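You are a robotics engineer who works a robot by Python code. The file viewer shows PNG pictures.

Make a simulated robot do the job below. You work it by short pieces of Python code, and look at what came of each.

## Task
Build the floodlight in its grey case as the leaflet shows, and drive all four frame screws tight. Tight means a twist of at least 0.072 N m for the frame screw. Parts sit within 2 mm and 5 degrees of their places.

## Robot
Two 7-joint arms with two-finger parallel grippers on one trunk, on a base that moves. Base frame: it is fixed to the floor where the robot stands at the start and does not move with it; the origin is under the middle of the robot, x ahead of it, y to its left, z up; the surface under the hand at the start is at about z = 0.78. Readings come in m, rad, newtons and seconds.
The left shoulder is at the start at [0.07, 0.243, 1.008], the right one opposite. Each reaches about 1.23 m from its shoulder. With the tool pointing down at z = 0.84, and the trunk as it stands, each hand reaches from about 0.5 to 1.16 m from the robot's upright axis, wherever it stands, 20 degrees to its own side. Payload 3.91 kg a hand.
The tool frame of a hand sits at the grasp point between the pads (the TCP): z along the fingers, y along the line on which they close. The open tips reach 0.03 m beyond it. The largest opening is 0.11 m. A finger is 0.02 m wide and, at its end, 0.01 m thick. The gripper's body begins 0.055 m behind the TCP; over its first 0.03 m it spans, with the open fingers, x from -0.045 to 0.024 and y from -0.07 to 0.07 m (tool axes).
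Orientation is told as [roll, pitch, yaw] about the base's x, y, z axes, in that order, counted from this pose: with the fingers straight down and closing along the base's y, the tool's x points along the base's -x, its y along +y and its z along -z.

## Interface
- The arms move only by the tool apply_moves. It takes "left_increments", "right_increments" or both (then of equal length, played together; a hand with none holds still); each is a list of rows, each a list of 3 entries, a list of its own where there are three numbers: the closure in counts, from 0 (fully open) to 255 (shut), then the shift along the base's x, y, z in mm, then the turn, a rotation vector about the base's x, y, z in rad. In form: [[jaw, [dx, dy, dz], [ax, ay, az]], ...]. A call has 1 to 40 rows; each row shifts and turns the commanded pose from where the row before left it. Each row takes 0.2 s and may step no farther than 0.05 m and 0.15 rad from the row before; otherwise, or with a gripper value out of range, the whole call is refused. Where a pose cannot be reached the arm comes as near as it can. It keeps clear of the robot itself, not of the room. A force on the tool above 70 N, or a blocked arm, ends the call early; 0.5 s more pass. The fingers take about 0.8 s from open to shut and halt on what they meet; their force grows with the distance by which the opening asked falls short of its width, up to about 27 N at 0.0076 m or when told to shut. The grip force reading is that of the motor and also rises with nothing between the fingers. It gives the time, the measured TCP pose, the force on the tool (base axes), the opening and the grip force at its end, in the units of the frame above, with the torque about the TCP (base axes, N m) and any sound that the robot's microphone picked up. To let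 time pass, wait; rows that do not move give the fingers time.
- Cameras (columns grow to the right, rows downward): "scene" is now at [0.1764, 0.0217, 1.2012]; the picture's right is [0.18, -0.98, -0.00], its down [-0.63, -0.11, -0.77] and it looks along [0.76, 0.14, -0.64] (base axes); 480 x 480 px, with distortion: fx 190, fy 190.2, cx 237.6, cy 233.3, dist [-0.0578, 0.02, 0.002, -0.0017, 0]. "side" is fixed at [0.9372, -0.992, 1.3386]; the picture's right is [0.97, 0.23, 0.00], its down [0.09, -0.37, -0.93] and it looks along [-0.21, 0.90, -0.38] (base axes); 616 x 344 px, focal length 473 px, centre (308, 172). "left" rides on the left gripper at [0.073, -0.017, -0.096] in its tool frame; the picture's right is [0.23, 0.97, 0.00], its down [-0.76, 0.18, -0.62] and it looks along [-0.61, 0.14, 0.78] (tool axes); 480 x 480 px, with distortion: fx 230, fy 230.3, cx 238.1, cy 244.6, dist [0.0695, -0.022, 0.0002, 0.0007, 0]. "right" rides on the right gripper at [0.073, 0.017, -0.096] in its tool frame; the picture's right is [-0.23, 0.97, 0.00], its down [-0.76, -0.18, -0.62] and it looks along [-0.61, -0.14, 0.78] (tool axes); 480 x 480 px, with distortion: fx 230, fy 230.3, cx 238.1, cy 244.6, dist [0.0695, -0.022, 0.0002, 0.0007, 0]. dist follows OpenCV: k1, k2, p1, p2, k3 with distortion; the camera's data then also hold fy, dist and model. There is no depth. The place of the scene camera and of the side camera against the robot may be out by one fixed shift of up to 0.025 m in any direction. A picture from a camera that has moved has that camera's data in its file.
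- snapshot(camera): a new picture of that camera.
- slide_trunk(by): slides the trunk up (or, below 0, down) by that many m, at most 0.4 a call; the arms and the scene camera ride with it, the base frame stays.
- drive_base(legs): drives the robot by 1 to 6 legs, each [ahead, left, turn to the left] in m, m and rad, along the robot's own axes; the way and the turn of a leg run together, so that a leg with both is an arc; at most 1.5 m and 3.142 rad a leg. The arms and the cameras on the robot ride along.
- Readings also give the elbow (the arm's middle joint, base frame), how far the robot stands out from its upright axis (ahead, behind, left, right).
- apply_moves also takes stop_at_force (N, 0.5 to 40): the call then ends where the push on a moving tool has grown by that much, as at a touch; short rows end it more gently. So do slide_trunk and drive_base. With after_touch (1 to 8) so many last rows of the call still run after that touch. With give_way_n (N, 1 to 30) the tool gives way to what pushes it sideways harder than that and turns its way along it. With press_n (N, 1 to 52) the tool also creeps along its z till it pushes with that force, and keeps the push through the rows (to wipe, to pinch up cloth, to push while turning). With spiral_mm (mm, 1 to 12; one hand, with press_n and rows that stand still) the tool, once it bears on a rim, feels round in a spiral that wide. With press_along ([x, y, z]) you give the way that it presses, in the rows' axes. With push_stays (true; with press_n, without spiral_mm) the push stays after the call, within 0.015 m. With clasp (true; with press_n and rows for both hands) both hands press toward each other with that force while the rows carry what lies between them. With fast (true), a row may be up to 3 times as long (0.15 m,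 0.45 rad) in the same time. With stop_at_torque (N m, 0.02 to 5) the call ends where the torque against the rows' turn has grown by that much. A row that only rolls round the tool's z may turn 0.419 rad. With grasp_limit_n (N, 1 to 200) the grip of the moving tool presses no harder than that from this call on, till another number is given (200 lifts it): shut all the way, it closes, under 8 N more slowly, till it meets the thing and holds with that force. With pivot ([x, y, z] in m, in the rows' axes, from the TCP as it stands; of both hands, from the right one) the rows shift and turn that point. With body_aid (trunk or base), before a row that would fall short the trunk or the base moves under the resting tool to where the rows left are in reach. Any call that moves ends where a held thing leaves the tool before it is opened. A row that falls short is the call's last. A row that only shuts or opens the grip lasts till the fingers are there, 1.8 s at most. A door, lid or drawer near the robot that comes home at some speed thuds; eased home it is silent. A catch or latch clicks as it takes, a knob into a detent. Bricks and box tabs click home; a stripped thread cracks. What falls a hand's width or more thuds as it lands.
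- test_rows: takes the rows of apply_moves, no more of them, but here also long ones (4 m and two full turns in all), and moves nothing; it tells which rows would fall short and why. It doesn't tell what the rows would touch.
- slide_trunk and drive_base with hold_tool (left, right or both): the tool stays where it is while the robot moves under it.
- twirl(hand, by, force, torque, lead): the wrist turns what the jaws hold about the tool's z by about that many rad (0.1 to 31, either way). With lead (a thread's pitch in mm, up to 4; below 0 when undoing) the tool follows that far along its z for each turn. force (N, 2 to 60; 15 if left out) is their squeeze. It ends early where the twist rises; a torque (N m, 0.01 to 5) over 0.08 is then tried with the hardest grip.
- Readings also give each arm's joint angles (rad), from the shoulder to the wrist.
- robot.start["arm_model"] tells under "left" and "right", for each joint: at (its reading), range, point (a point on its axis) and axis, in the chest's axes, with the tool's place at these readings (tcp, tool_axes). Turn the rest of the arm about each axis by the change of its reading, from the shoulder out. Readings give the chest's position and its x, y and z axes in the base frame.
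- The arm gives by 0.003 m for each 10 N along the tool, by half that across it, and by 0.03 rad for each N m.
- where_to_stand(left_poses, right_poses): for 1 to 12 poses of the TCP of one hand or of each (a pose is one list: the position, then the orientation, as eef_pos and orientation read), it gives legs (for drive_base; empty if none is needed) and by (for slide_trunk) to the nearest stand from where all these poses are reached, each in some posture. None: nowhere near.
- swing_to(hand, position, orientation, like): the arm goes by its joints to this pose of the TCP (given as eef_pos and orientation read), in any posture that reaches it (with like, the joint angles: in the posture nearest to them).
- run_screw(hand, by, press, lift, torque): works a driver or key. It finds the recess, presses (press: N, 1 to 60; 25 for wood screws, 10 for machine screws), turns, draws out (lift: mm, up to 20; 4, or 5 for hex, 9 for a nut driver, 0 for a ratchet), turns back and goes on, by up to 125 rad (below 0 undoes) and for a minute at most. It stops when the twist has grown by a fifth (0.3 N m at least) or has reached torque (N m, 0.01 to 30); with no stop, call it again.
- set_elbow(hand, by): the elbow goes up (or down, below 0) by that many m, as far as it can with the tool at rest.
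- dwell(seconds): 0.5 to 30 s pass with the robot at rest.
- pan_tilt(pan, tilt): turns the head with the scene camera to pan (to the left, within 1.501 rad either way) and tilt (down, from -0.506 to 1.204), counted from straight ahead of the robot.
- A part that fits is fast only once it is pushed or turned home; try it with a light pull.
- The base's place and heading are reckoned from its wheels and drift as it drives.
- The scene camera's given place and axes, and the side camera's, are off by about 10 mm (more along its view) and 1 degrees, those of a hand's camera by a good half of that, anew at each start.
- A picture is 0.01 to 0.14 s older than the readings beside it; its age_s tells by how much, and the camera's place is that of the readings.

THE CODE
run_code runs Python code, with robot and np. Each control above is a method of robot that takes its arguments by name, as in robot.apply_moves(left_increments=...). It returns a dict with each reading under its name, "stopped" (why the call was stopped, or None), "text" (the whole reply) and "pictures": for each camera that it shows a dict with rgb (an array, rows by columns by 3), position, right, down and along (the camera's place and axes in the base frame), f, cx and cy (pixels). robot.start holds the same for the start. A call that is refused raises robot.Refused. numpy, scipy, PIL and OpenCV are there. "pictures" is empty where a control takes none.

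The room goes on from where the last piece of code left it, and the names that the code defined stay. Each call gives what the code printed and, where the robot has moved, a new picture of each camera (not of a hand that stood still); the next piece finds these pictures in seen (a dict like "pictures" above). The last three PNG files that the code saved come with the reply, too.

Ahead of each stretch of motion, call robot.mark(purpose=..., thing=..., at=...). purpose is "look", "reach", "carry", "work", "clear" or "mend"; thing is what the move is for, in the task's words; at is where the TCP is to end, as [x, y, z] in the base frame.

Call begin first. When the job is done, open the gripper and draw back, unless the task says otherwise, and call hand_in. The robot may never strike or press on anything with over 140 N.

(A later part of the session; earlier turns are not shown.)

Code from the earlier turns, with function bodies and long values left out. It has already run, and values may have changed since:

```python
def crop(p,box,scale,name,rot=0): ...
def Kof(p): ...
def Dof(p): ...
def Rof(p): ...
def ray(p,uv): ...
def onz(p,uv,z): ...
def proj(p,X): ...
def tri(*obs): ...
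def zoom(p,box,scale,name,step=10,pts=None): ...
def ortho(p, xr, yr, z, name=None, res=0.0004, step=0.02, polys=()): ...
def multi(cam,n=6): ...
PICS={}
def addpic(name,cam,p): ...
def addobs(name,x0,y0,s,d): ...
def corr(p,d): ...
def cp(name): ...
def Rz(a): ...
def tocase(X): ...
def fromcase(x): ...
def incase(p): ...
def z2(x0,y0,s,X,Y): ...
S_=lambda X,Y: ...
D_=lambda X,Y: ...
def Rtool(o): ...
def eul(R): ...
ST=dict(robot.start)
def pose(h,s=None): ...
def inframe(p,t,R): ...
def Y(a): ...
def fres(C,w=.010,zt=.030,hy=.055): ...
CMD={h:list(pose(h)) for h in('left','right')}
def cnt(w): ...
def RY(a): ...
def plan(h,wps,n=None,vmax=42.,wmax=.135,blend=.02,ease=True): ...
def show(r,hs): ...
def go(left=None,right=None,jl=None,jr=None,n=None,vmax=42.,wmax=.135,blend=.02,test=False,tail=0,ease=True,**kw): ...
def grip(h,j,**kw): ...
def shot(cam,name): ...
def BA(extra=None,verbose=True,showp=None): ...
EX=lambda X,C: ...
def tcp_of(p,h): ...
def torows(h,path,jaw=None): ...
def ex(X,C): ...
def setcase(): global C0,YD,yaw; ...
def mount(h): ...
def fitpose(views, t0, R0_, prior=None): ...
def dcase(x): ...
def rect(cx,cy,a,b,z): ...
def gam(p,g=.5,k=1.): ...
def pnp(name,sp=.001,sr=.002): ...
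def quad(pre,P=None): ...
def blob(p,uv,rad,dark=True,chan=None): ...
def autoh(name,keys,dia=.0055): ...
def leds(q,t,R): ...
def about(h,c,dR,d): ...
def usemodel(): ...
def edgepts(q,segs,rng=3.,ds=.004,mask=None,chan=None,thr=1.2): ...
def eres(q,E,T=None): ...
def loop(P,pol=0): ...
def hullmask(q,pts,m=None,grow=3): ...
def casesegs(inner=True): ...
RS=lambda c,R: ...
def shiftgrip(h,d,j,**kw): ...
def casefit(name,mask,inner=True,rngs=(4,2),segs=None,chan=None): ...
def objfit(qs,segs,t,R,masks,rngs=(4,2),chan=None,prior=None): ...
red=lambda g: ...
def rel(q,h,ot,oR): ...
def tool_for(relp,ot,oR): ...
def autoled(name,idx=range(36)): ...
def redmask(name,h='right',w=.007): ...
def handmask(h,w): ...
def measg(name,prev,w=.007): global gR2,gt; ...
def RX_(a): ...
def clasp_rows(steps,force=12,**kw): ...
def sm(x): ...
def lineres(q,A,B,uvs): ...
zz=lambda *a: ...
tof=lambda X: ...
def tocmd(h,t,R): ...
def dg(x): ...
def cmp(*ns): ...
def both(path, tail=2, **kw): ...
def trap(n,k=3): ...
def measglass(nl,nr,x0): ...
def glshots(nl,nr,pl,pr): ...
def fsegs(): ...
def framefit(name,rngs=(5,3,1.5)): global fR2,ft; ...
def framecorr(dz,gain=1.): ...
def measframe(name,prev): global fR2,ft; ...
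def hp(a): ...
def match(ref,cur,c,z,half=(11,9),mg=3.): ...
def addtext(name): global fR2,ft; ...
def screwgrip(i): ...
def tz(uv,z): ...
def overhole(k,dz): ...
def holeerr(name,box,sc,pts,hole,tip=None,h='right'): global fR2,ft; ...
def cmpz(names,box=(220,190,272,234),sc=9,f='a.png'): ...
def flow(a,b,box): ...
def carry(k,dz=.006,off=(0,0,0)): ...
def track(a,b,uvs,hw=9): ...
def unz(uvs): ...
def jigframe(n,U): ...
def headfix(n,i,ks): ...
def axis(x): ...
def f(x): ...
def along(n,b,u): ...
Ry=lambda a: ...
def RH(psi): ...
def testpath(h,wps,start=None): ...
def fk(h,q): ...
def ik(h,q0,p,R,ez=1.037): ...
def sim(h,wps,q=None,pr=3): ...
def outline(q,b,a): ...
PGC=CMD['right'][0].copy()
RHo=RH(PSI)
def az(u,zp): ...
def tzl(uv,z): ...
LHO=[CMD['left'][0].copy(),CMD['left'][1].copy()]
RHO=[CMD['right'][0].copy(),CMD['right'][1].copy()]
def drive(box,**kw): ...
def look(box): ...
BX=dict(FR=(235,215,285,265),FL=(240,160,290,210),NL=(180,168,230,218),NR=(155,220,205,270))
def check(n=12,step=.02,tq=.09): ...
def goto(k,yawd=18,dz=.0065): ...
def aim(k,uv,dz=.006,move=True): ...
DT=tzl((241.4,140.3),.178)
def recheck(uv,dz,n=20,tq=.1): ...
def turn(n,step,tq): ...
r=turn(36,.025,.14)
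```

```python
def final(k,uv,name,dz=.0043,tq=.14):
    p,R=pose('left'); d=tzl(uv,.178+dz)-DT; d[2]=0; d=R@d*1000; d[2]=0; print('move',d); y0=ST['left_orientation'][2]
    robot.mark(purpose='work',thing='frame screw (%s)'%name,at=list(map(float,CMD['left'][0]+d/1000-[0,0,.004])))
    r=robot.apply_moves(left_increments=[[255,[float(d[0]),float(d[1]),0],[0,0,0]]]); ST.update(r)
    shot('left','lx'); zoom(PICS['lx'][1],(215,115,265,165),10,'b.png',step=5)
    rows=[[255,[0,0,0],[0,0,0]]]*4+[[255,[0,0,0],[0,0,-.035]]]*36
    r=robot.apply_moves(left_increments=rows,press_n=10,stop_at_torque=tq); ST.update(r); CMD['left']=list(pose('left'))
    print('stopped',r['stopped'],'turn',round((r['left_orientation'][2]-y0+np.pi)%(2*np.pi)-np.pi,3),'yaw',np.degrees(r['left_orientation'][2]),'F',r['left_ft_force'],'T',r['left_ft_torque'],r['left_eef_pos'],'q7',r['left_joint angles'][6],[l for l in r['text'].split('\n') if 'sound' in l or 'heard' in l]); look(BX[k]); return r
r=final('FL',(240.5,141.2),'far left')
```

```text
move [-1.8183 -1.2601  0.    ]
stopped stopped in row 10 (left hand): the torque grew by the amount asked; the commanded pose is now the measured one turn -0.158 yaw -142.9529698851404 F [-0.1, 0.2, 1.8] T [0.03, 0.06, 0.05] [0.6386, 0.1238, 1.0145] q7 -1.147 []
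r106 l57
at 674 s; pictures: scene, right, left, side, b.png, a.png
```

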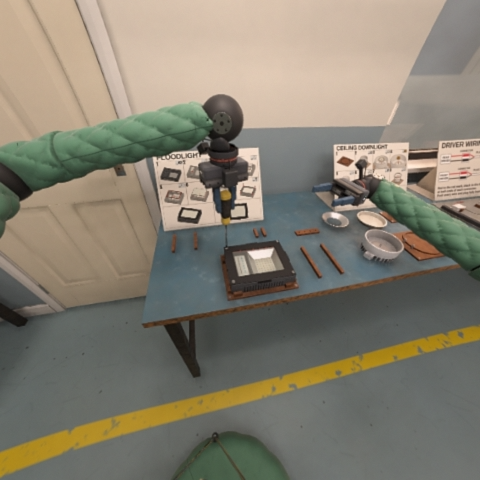

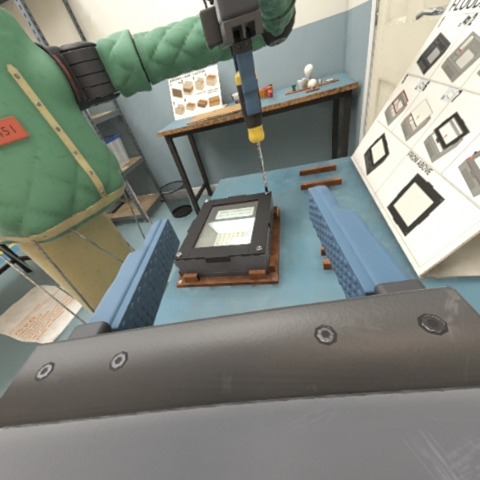

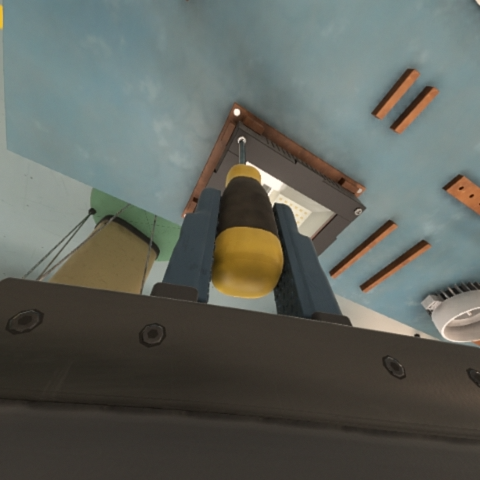

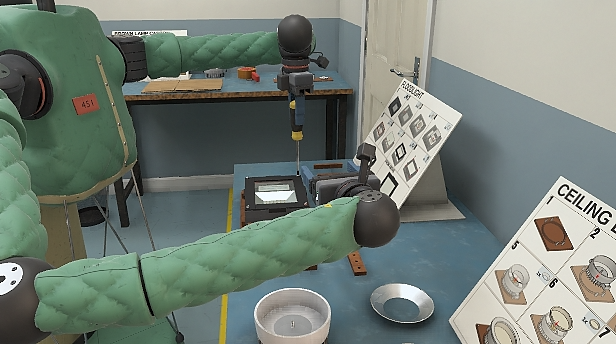

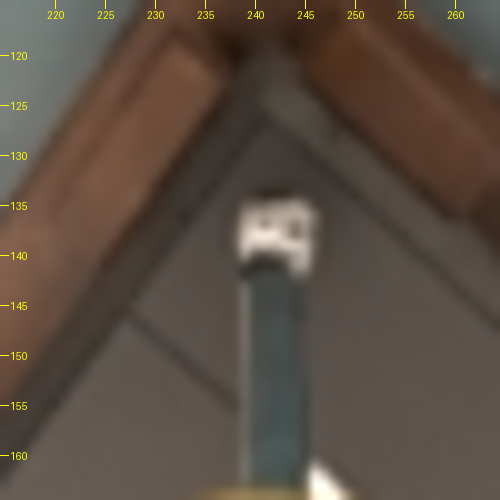

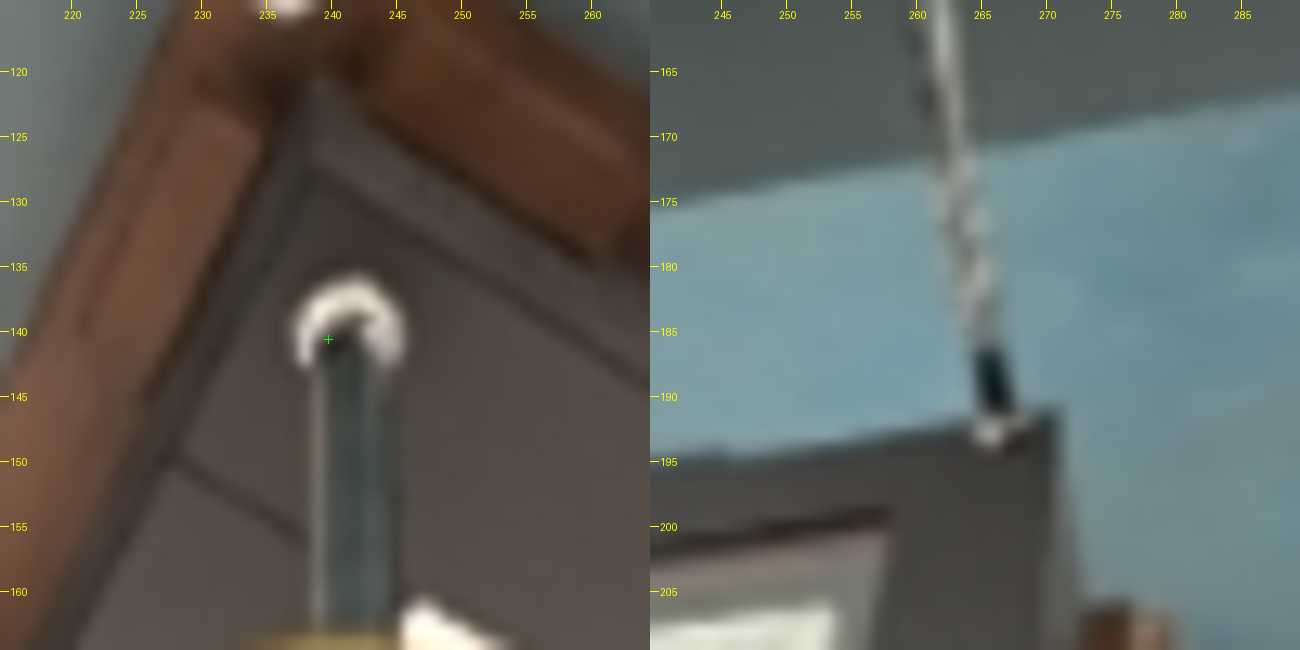

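```python
OFFL=np.array([-.0012,.0022,0])
goto('NR',-96.8,dz=.002)
```

```text
yaw -142.9529698851404 turn 46.152969885140394
t 676.0 stopped: None {"left joints allow a turn about the tool's z of": [2.967, -2.967]}
left [0.5787, -0.0834, 1.0188] [  0.06   0.23 -96.89] err [ 2.   0.6 -0.2] [ 0.22 -0.08 -0.09] F [-1.0, -0.1, 0.0] T [-0.01, 0.0, -0.01] w 0.0296 g 27.3 q [1.628, 0.387, -1.414, 2.056, 1.689, -1.705, -0.012]
base [0.002, -0.0016, -0.0] chest [0.0127, -0.0026, 1.1088]
r107 l58
at 676 s; pictures: scene, right, left, side, a.png
```

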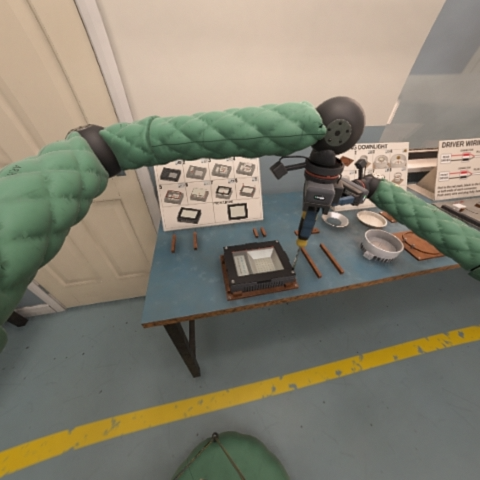

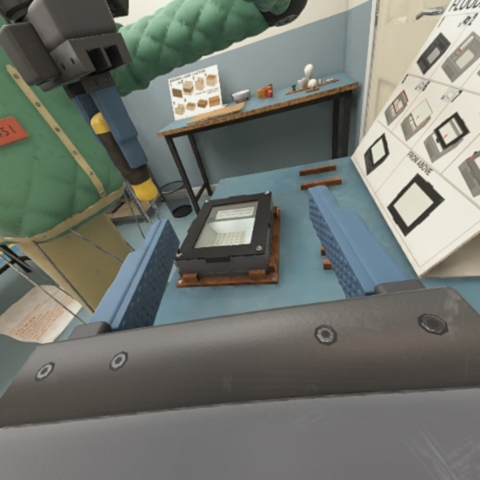

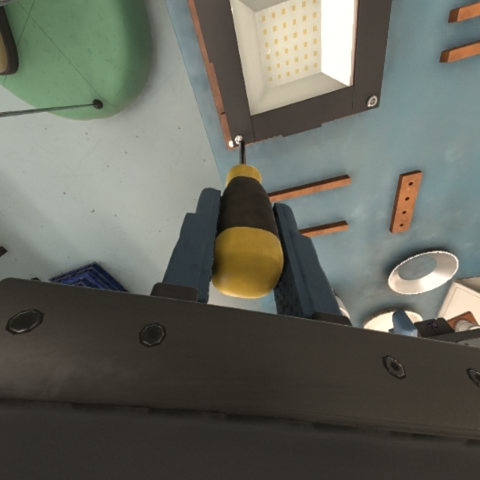

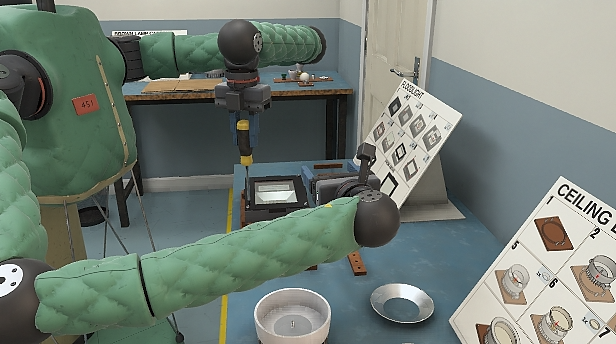

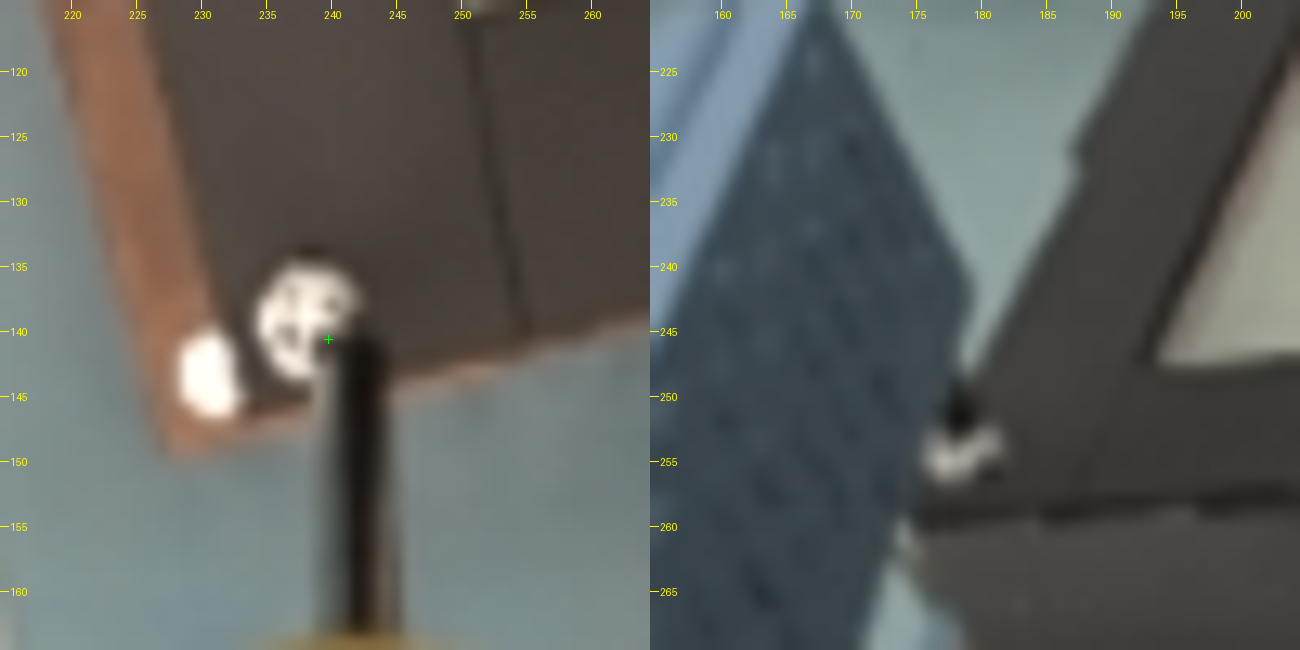

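```python
r=final('NR',(238.3,139.1),'near right')
```

```text
move [-3.3166 -0.2974  0.    ]
stopped stopped in row 20 (left hand): the torque grew by the amount asked; the commanded pose is now the measured one turn -0.51 yaw -126.1080107082942 F [0.6, 0.0, 0.8] T [0.03, 0.02, 0.05] [0.5736, -0.0833, 1.0143] q7 -0.51 []
r108 l59
at 684 s; pictures: scene, right, left, side, b.png, a.png
```

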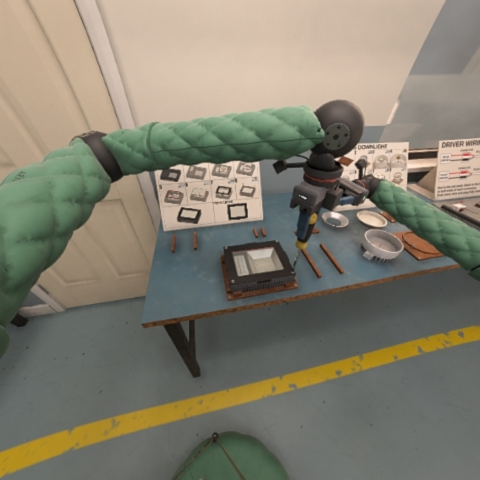

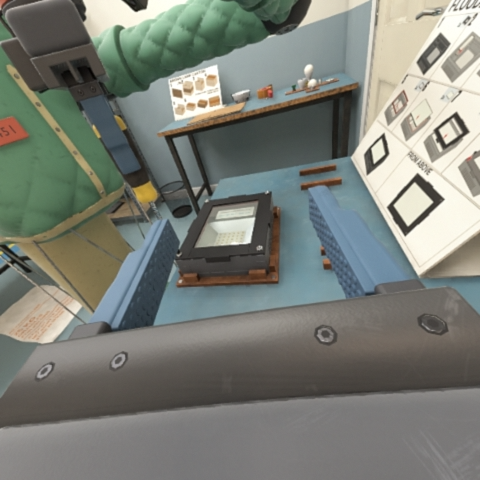

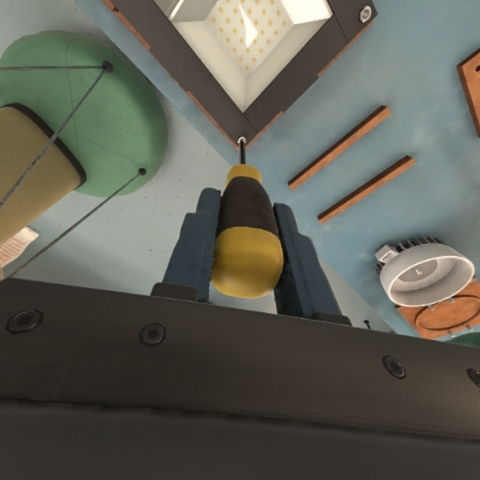

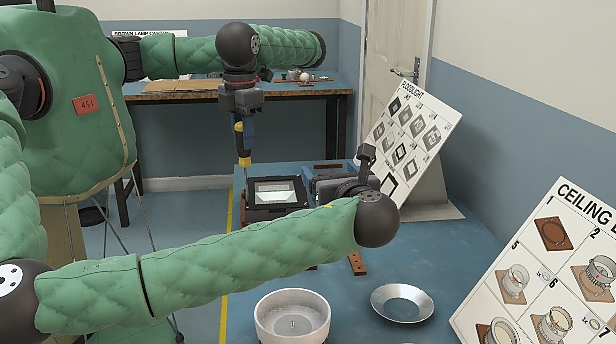

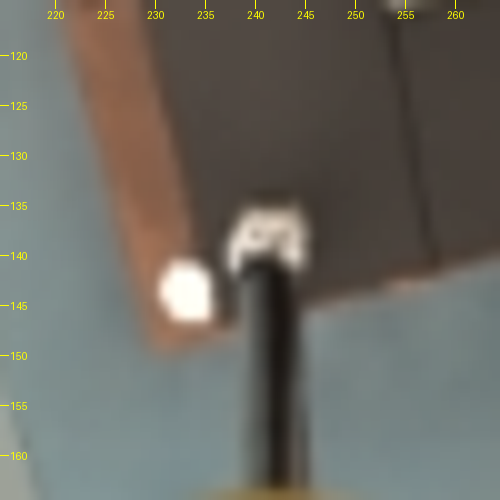

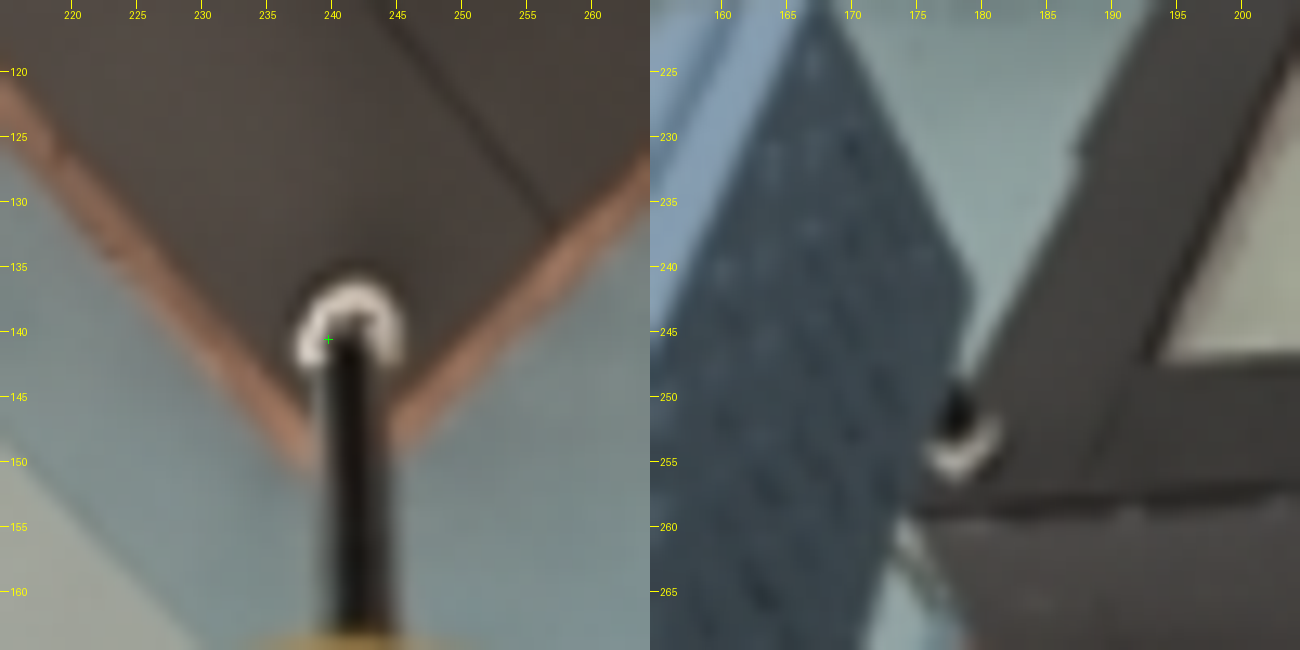

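```python
OFFL=np.array([-.0025,.0018,0])
goto('FR',-31.7,dz=.002)
```

```text
yaw -126.10801070829417 turn 94.40801070829417
t 687.0 stopped: None {"left joints allow a turn about the tool's z of": [3.84, -2.094]}
left [0.6991, -0.0363, 1.0188] [  0.34  -0.06 -31.8 ] err [-1.  -0.6 -0.2] [ 0.26 -0.23 -0.1 ] F [-0.1, -0.7, -0.8] T [0.03, 0.03, 0.01] w 0.0296 g 27.0 q [1.648, 0.457, -1.454, 1.855, 1.665, -1.696, 0.848]
base [0.002, -0.0016, -0.0] chest [0.0125, -0.0016, 1.1083]
r109 l60
at 687 s; pictures: scene, left, side, a.png
```

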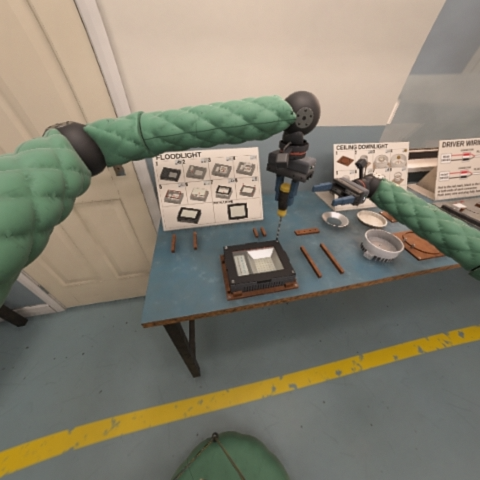

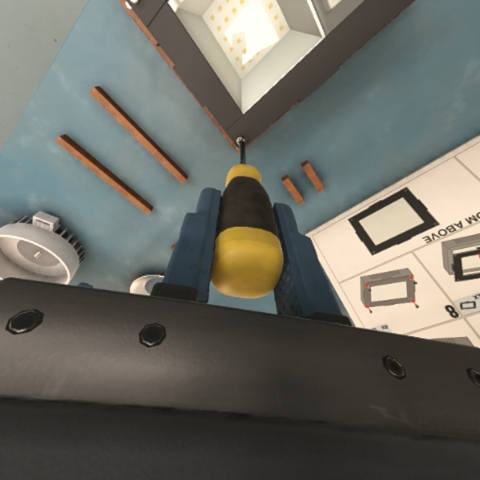

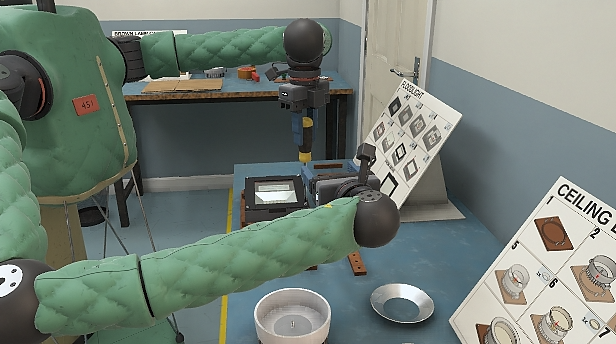

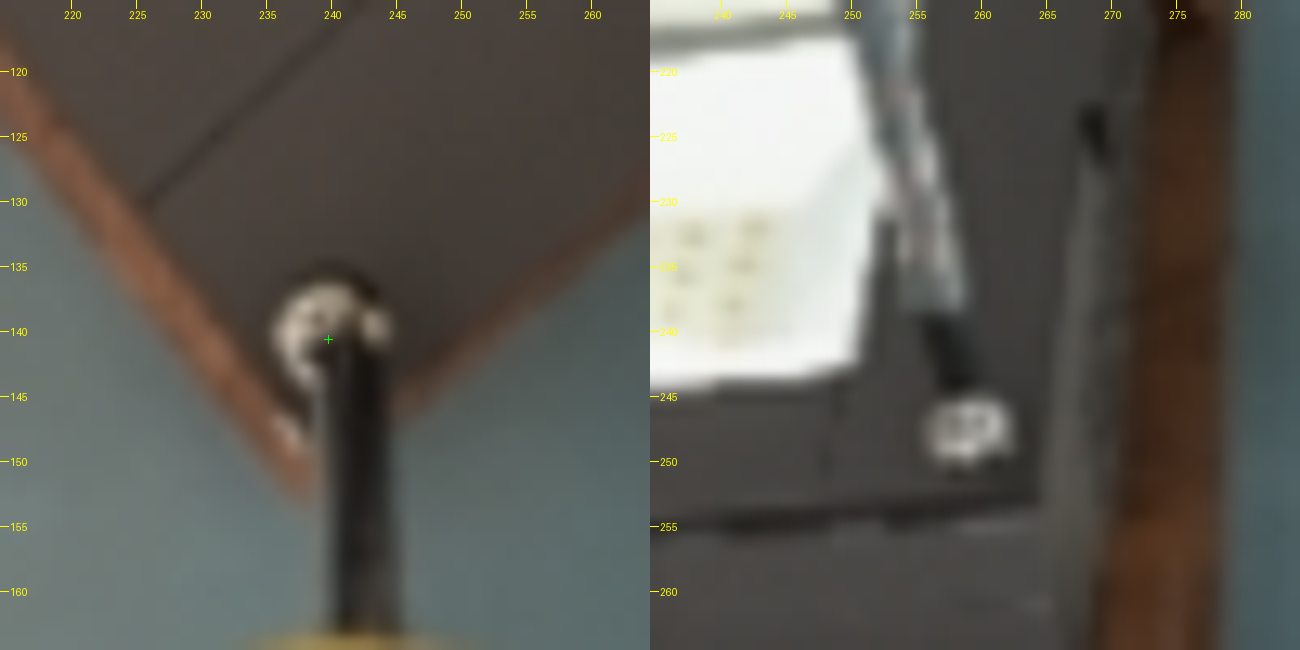

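```python
r=final('FR',(240.0,140.5),'far right')
```

```text
move [ 0.7756 -1.8148  0.    ]
stopped stopped in row 8 (left hand): the torque grew by the amount asked; the commanded pose is now the measured one turn -0.049 yaw -34.606650825901724 F [0.8, 0.4, -1.2] T [0.03, -0.01, -0.01] [0.7003, -0.037, 1.0149] q7 0.801 []
r110 l61
at 689 s; pictures: scene, left, side, b.png, a.png
```

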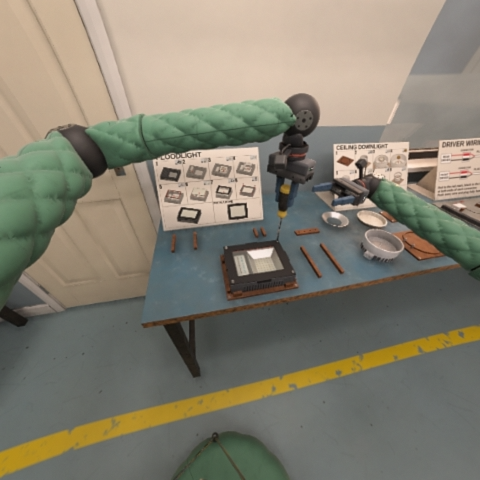

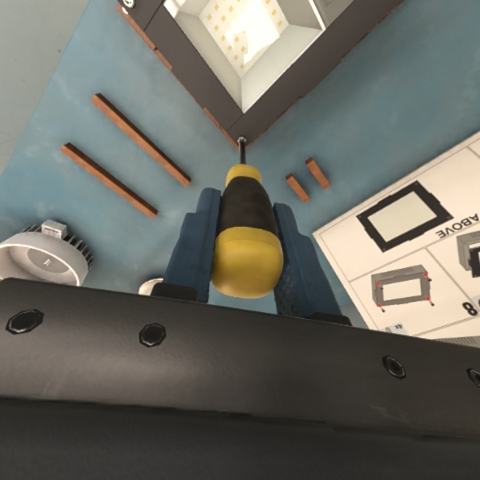

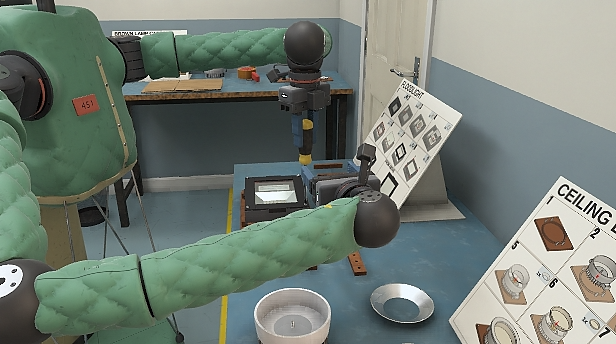

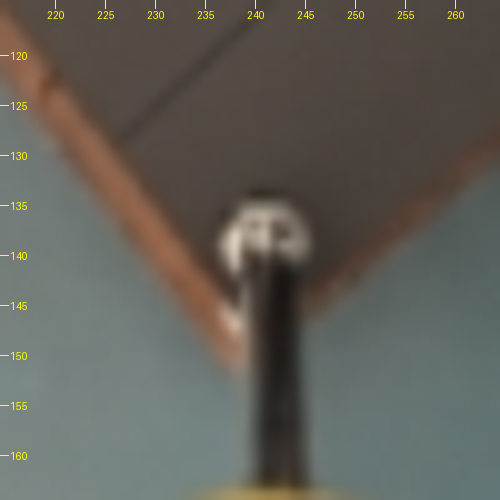

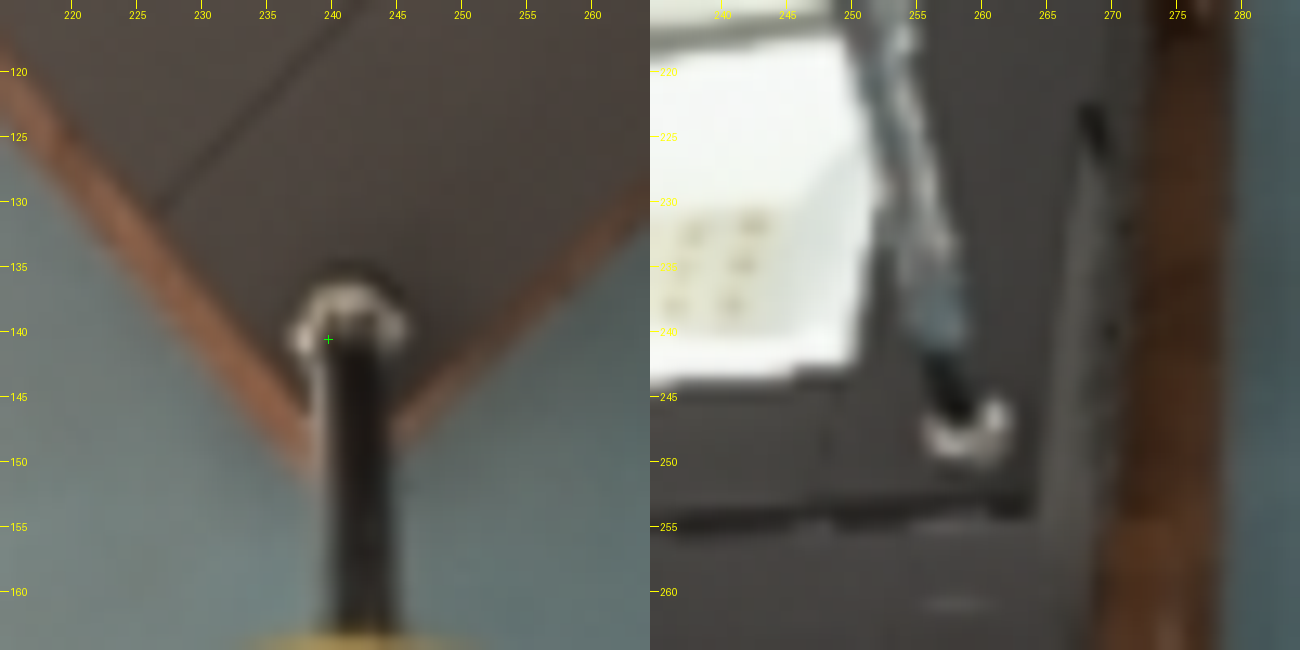

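```python
c,Rc=CMD['left']; RL2=RY(11); LB=LHO[0]+[-.0005,0,-.001]
robot.mark(purpose='carry',thing='screwdriver',at=list(map(float,LB)))
r=go(left=[(c+[0,0,.014],Rc),(np.r_[c[:2]+[.005,-.002],1.04],RY(-28)),(LB,RL2)],right=[(RHO[0]-RHo[:,2]*.045,RHo)],jr=cnt(56),blend=.008)
robot.mark(purpose='reach',thing='screwdriver',at=list(map(float,RHO[0])))
r=go(right=[(RHO[0],RHo)],n=4,stop_at_force=5)
shot('right','r111'); shot('left','l62')
cmpz(['r84','r111'],box=(130,0,340,320),sc=3,f='a.png'); cmpz(['l35','l62'],box=(130,90,340,310),sc=3,f='b.png')
```

```text
t 691.7 stopped: None {"left joints allow a turn about the tool's z of": [4.363, -1.571], "right joints allow a turn about the tool's z of": [5.236, -2.094]}
left [0.7627, -0.0645, 1.0442] [-0.06 -0.11 11.06] err [1.7 1.1 0.4] [-0.03 -0.12  0.06] F [-0.7, -0.3, -1.5] T [0.03, 0.04, 0.03] w 0.0296 g 26.8 q [1.686, 0.374, -1.468, 1.665, 1.679, -1.7, 1.497]
right [0.7723, -0.1283, 0.983] [123.59  89.9   43.49] err [-0.5  1.  -2. ] [ 0.07 -0.07 -0.1 ] F [-0.1, -1.2, -0.3] T [0.0, 0.0, 0.0] w 0.0556 g 0.1 q [1.023, 0.841, -1.026, 1.716, -0.443, 1.004, -1.391]
base [0.002, -0.0016, -0.0] chest [0.0122, -0.0017, 1.1078]
t 693.9 stopped: None {"right joints allow a turn about the tool's z of": [5.236, -2.094]}
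right [0.7631, -0.0851, 0.982] [126.85  89.9   46.81] err [-1.9 -0.1 -3. ] [ 0.08 -0.07 -0.04] F [0.4, -0.5, -0.3] T [0.01, 0.0, -0.03] w 0.0556 g 0.1 q [1.037, 0.801, -1.056, 1.745, -0.469, 0.934, -1.374]
base [0.002, -0.0016, -0.0] chest [0.0127, -0.0029, 1.1083]
at 694 s; pictures: scene, right, left, side, a.png, b.png
```

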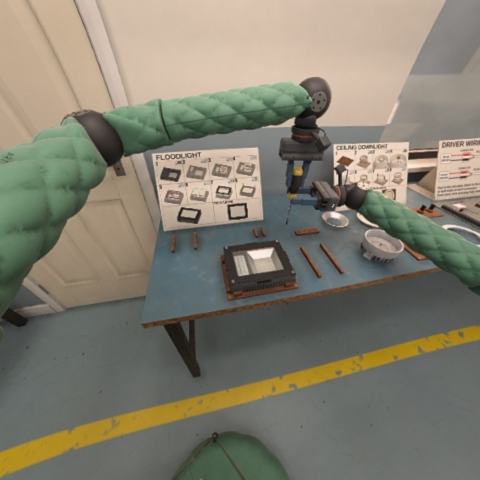

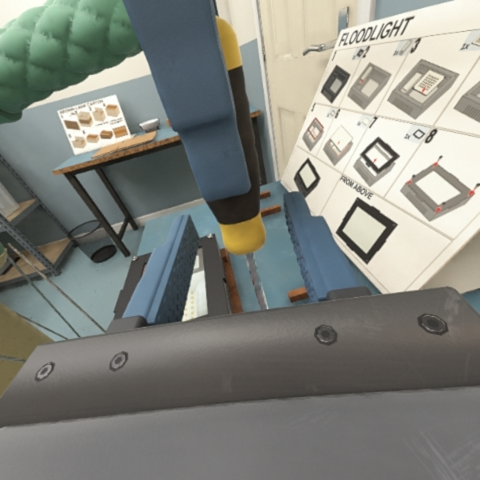

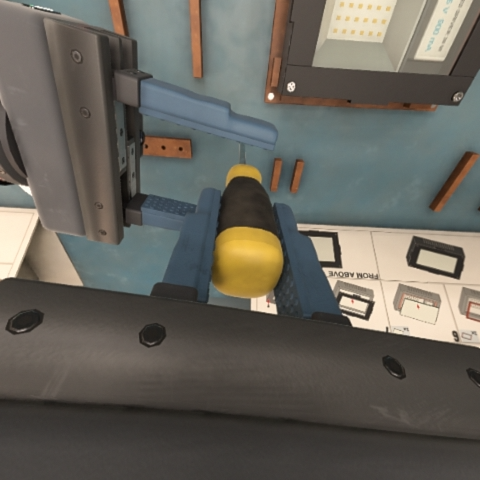

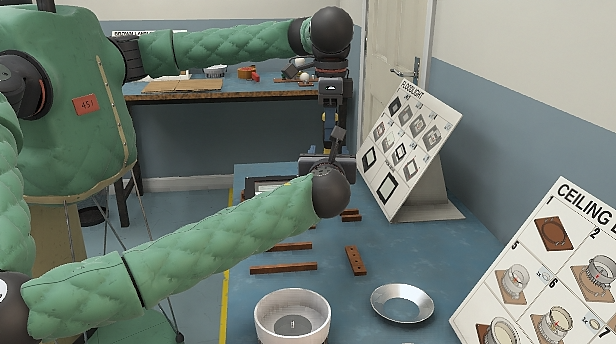

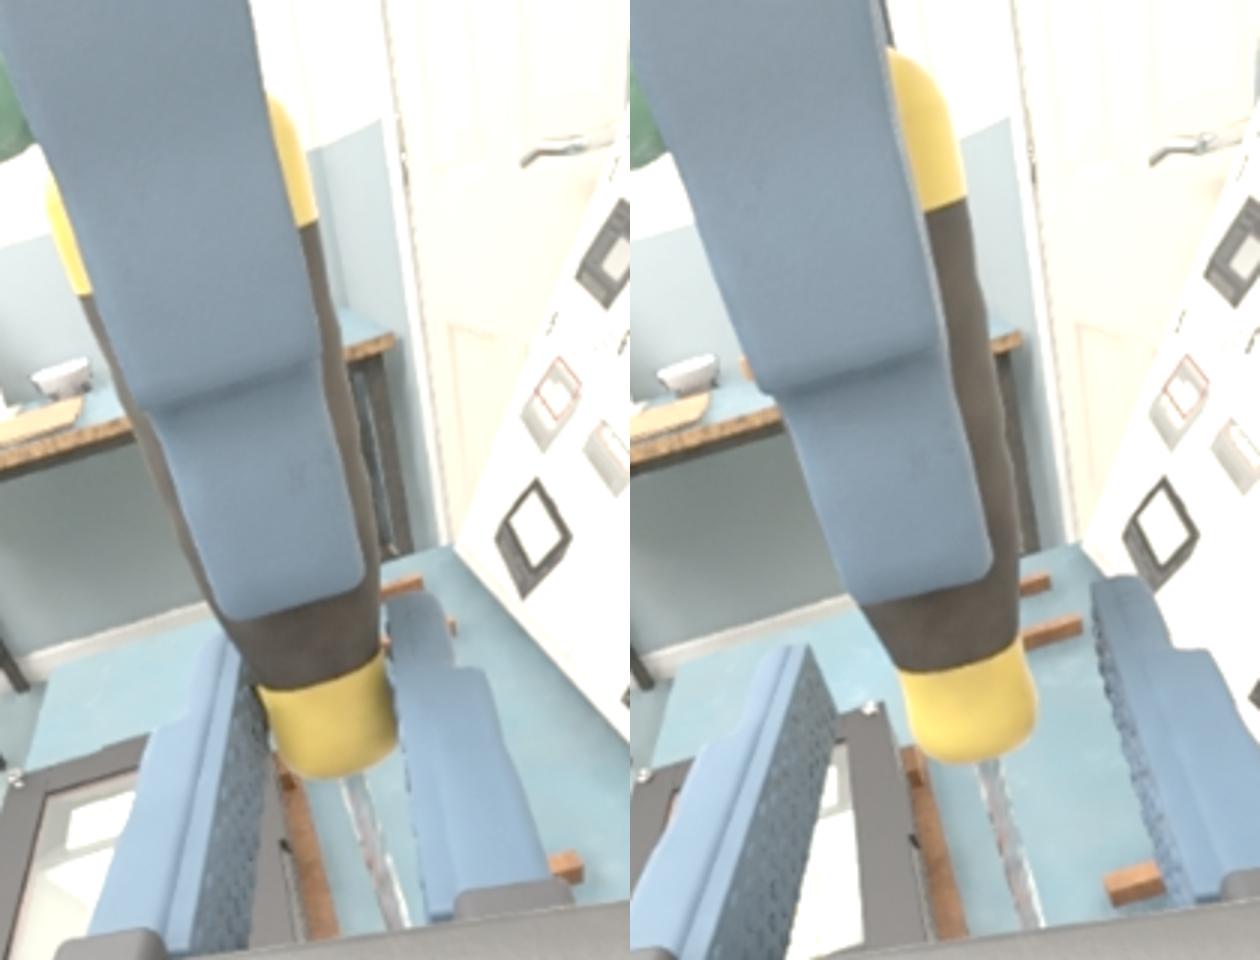

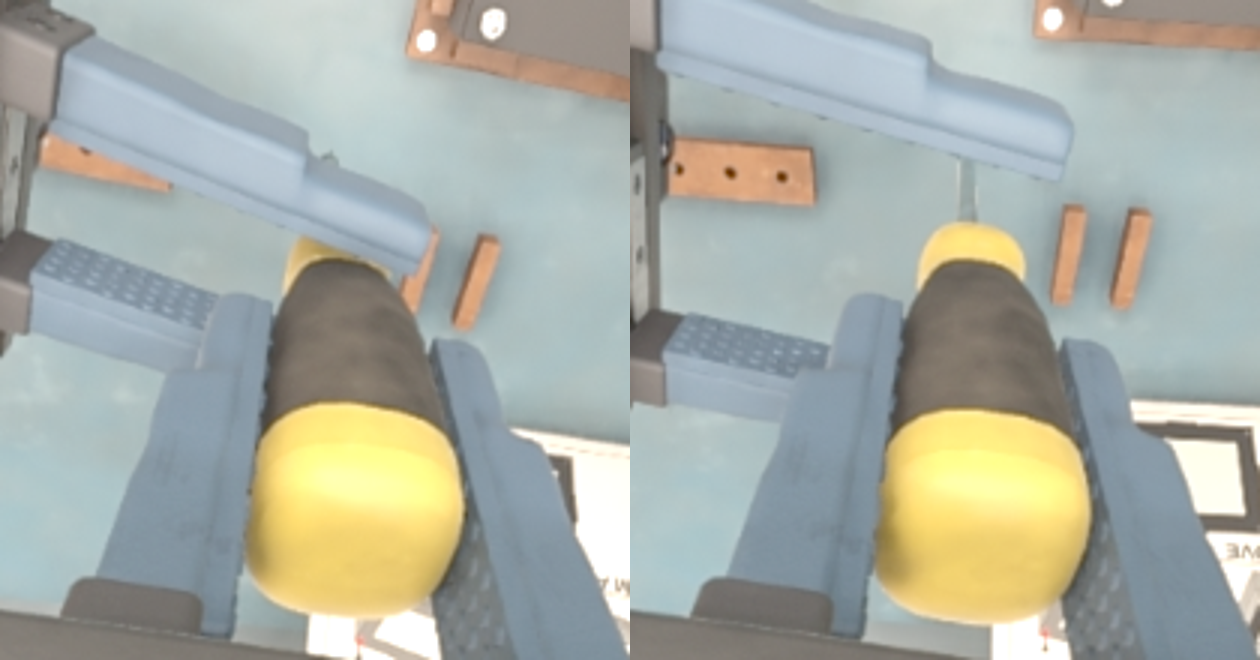

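```python
r=go(right=[(CMD['right'][0]+RHo@[.0035,.002,0],None)],n=1,jr=cnt(42))
r=grip('right',255); show(r,['left'])
assert .024<r['right_width']<.029
robot.mark(purpose='clear',thing='screwdriver',at=list(map(float,CMD['left'][0]+[0,0,.085])))
r=grip('left',cnt(60))
r=go(left=[(CMD['left'][0]+[0,0,.085],None)],n=4)
shot('right','r112'); cmpz(['r82','r112'],box=(130,0,340,320),sc=3,f='a.png')
```

```text
t 694.7 stopped: None {"right joints allow a turn about the tool's z of": [5.236, -2.094]}
right [0.7674, -0.0832, 0.9858] [155.67  89.78  75.63] err [ 0.4  1.5 -2.7] [ 0.21 -0.05 -0.04] F [-0.2, -0.5, 0.3] T [0.0, 0.02, -0.01] w 0.0415 g 0.2 q [1.042, 0.798, -1.054, 1.74, -0.469, 0.937, -1.368]
base [0.002, -0.0016, -0.0] chest [0.0127, -0.003, 1.1083]
t 695.5 stopped: None {'left_mean force': [0.73, -0.07, -0.5], 'right_mean force': [-0.7, 0.16, 0.01], "right joints allow a turn about the tool's z of": [5.236, -2.094]}
right [0.7671, -0.0835, 0.9854] [174.47  89.73  94.6 ] err [ 0.1  1.2 -3.1] [0.27 0.02 0.13] F [-2.1, 0.3, -0.5] T [-0.03, -0.05, 0.04] w 0.0261 g 27.0 q [1.04, 0.798, -1.052, 1.74, -0.468, 0.937, -1.368]
base [0.002, -0.0016, -0.0] chest [0.0127, -0.003, 1.1083]
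t 695.5 stopped: None {'left_mean force': [0.73, -0.07, -0.5], 'right_mean force': [-0.7, 0.16, 0.01], "right joints allow a turn about the tool's z of": [5.236, -2.094]}
left [0.7627, -0.0648, 1.0445] [-0.06 -0.11 10.94] err [1.7 0.8 0.7] [-0.03 -0.12 -0.06] F [2.2, -0.2, -0.7] T [0.03, -0.03, -0.04] w 0.0296 g 26.6 q [1.686, 0.372, -1.468, 1.665, 1.679, -1.698, 1.497]
base [0.002, -0.0016, -0.0] chest [0.0127, -0.003, 1.1083]
t 696.3 stopped: None {'left_mean force': [0.38, 0.13, -0.19], 'right_mean force': [-0.63, 0.09, 0.1], "left joints allow a turn about the tool's z of": [4.363, -1.571]}
left [0.7621, -0.0653, 1.0431] [ 0.06 -0.11 10.94] err [ 1.1  0.3 -0.7] [ 0.08 -0.1  -0.06] F [0.7, -0.8, 0.4] T [-0.01, 0.01, 0.01] w 0.0601 g 0.1 q [1.686, 0.372, -1.47, 1.663, 1.679, -1.7, 1.497]
base [0.002, -0.0016, -0.0] chest [0.0127, -0.003, 1.1083]
t 697.6 stopped: None {"left joints allow a turn about the tool's z of": [4.363, -1.571]}
left [0.7624, -0.0655, 1.1288] [ 0.06 -0.11 11.06] err [1.4 0.1 0. ] [ 0.08 -0.1   0.06] F [0.4, 0.9, 0.2] T [-0.01, 0.0, -0.01] w 0.0601 g 0.1 q [1.77, 0.353, -1.419, 1.609, 1.758, -1.777, 1.484]
base [0.002, -0.0016, -0.0] chest [0.0109, -0.003, 1.1072]
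at 698 s; pictures: scene, right, left, side, a.png
```

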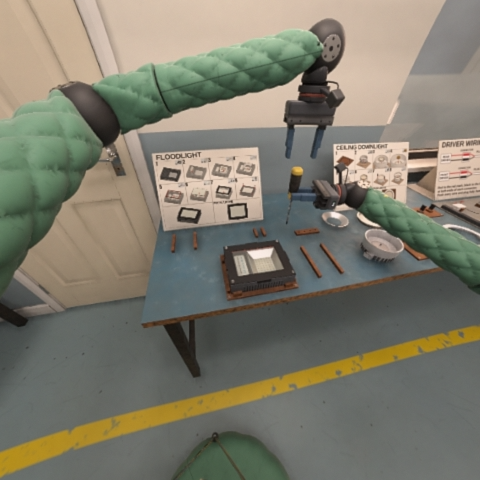

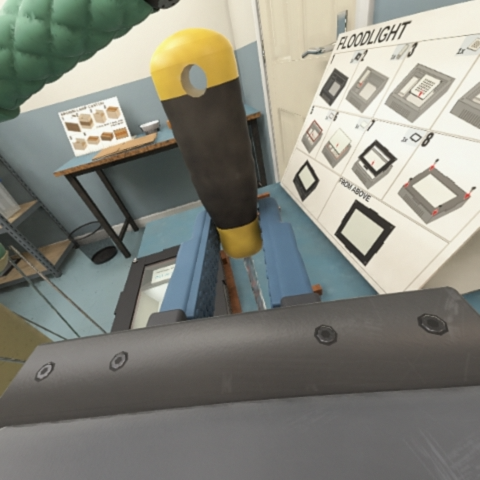

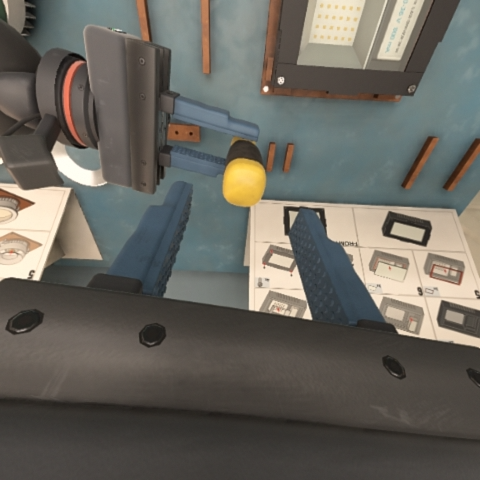

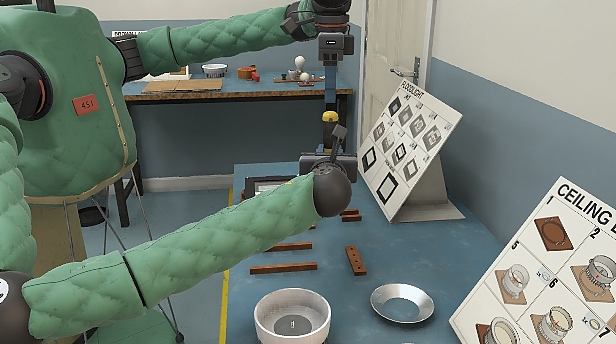

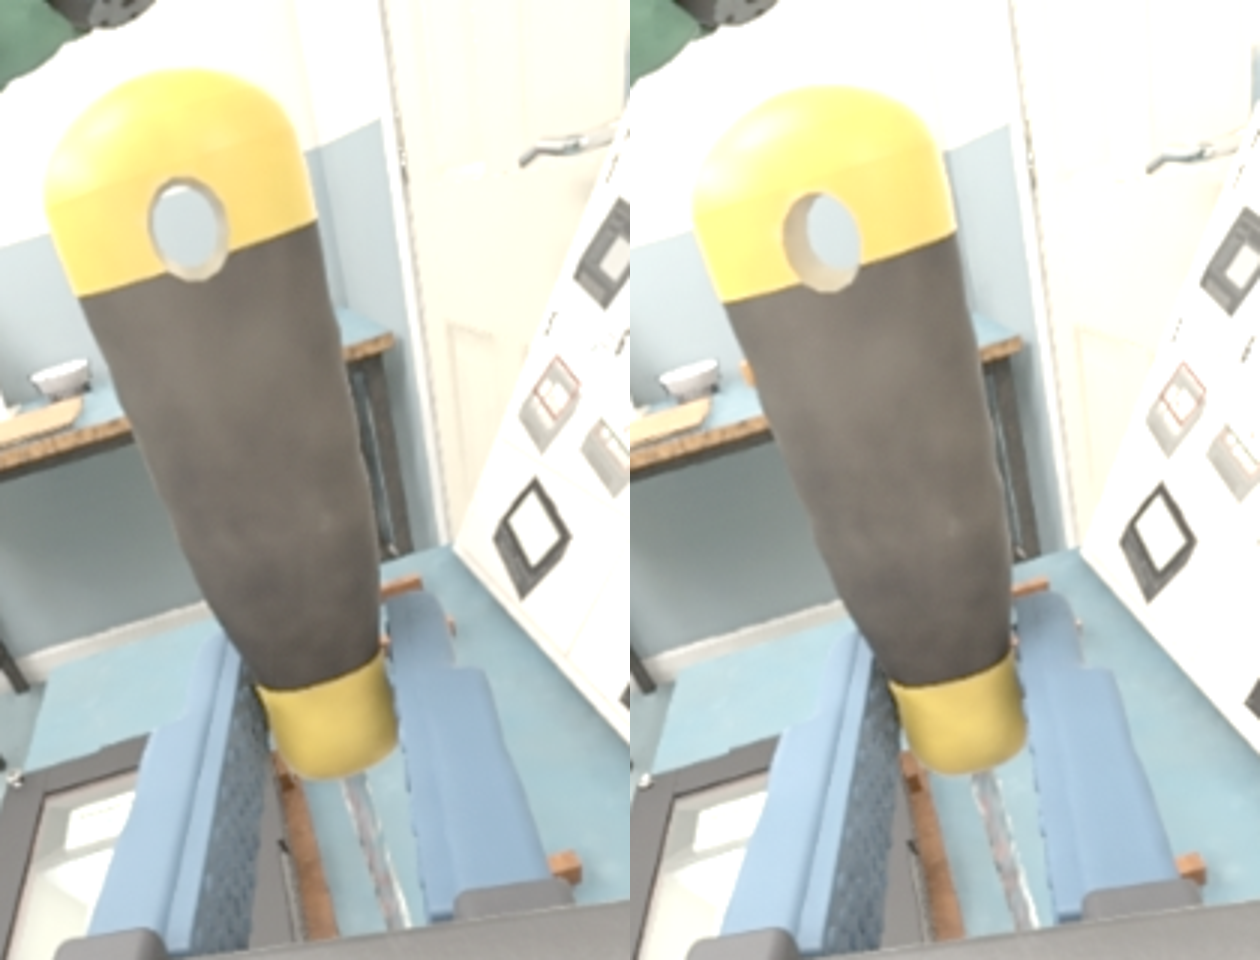

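```python
robot.mark(purpose='carry',thing='screwdriver',at=list(map(float,PGC)))
RP2=Rz(np.radians(4))@Ry(np.radians(4.5))@RY(0)
r=go(right=[(PGC+[0,0,.095],RP2),(PGC+[0,0,.016],RP2)],left=[(np.array([.62,.30,1.11]),RY(-20))],blend=.02)
r=go(right=[(PGC+[0,0,-.003],RP2)],n=5,ease=False,stop_at_force=4)
shot('side','d15'); zoom(PICS['d15'][1],(365,215,490,285),9,'a.png'); shot('right','r113')
```

```text
t 702.4 stopped: None {"left joints allow a turn about the tool's z of": [3.665, -2.269], "right joints allow a turn about the tool's z of": [5.411, -0.349]}
left [0.6199, 0.301, 1.1104] [  0.23   0.06 -20.23] err [-0.1  1.   0.4] [ 0.23 -0.03 -0.23] F [0.2, -1.0, 0.2] T [-0.02, 0.0, -0.01] w 0.0601 g 0.1 q [1.759, 1.086, -1.375, 2.119, 1.829, -1.829, 0.724]
right [0.968, -0.1463, 0.8236] [0.   4.76 3.72] err [-0.8  0.5 -2.6] [-0.02  0.25 -0.28] F [0.7, 0.0, -0.2] T [-0.02, -0.01, 0.01] w 0.026 g 27.0 q [1.454, 0.45, -1.527, 1.159, -1.62, 1.576, -2.498]
base [0.002, -0.0016, -0.0] chest [0.0125, 0.0025, 1.1092]
t 703.9 stopped: stopped in row 5 (right hand): the force on the tool changed by as much as was asked; the commanded pose now lies on the row's line, as far along as the tool got {"right joints allow a turn about the tool's z of": [5.585, -0.349], 'stopped in row 5 (right hand)': "the force on the tool changed by as much as was asked; the commanded pose now lies on the row's line, as far along as the tool got"}
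right [0.9685, -0.1471, 0.8138] [0.   4.76 3.72] err [0. 0. 0.] [0. 0. 0.] F [-0.4, 0.1, -0.6] T [0.01, 0.01, 0.02] w 0.026 g 27.1 q [1.445, 0.447, -1.531, 1.154, -1.623, 1.567, -2.501]
base [0.002, -0.0016, -0.0] chest [0.0125, 0.0025, 1.1091]
at 704 s; pictures: scene, right, left, side, a.png
```

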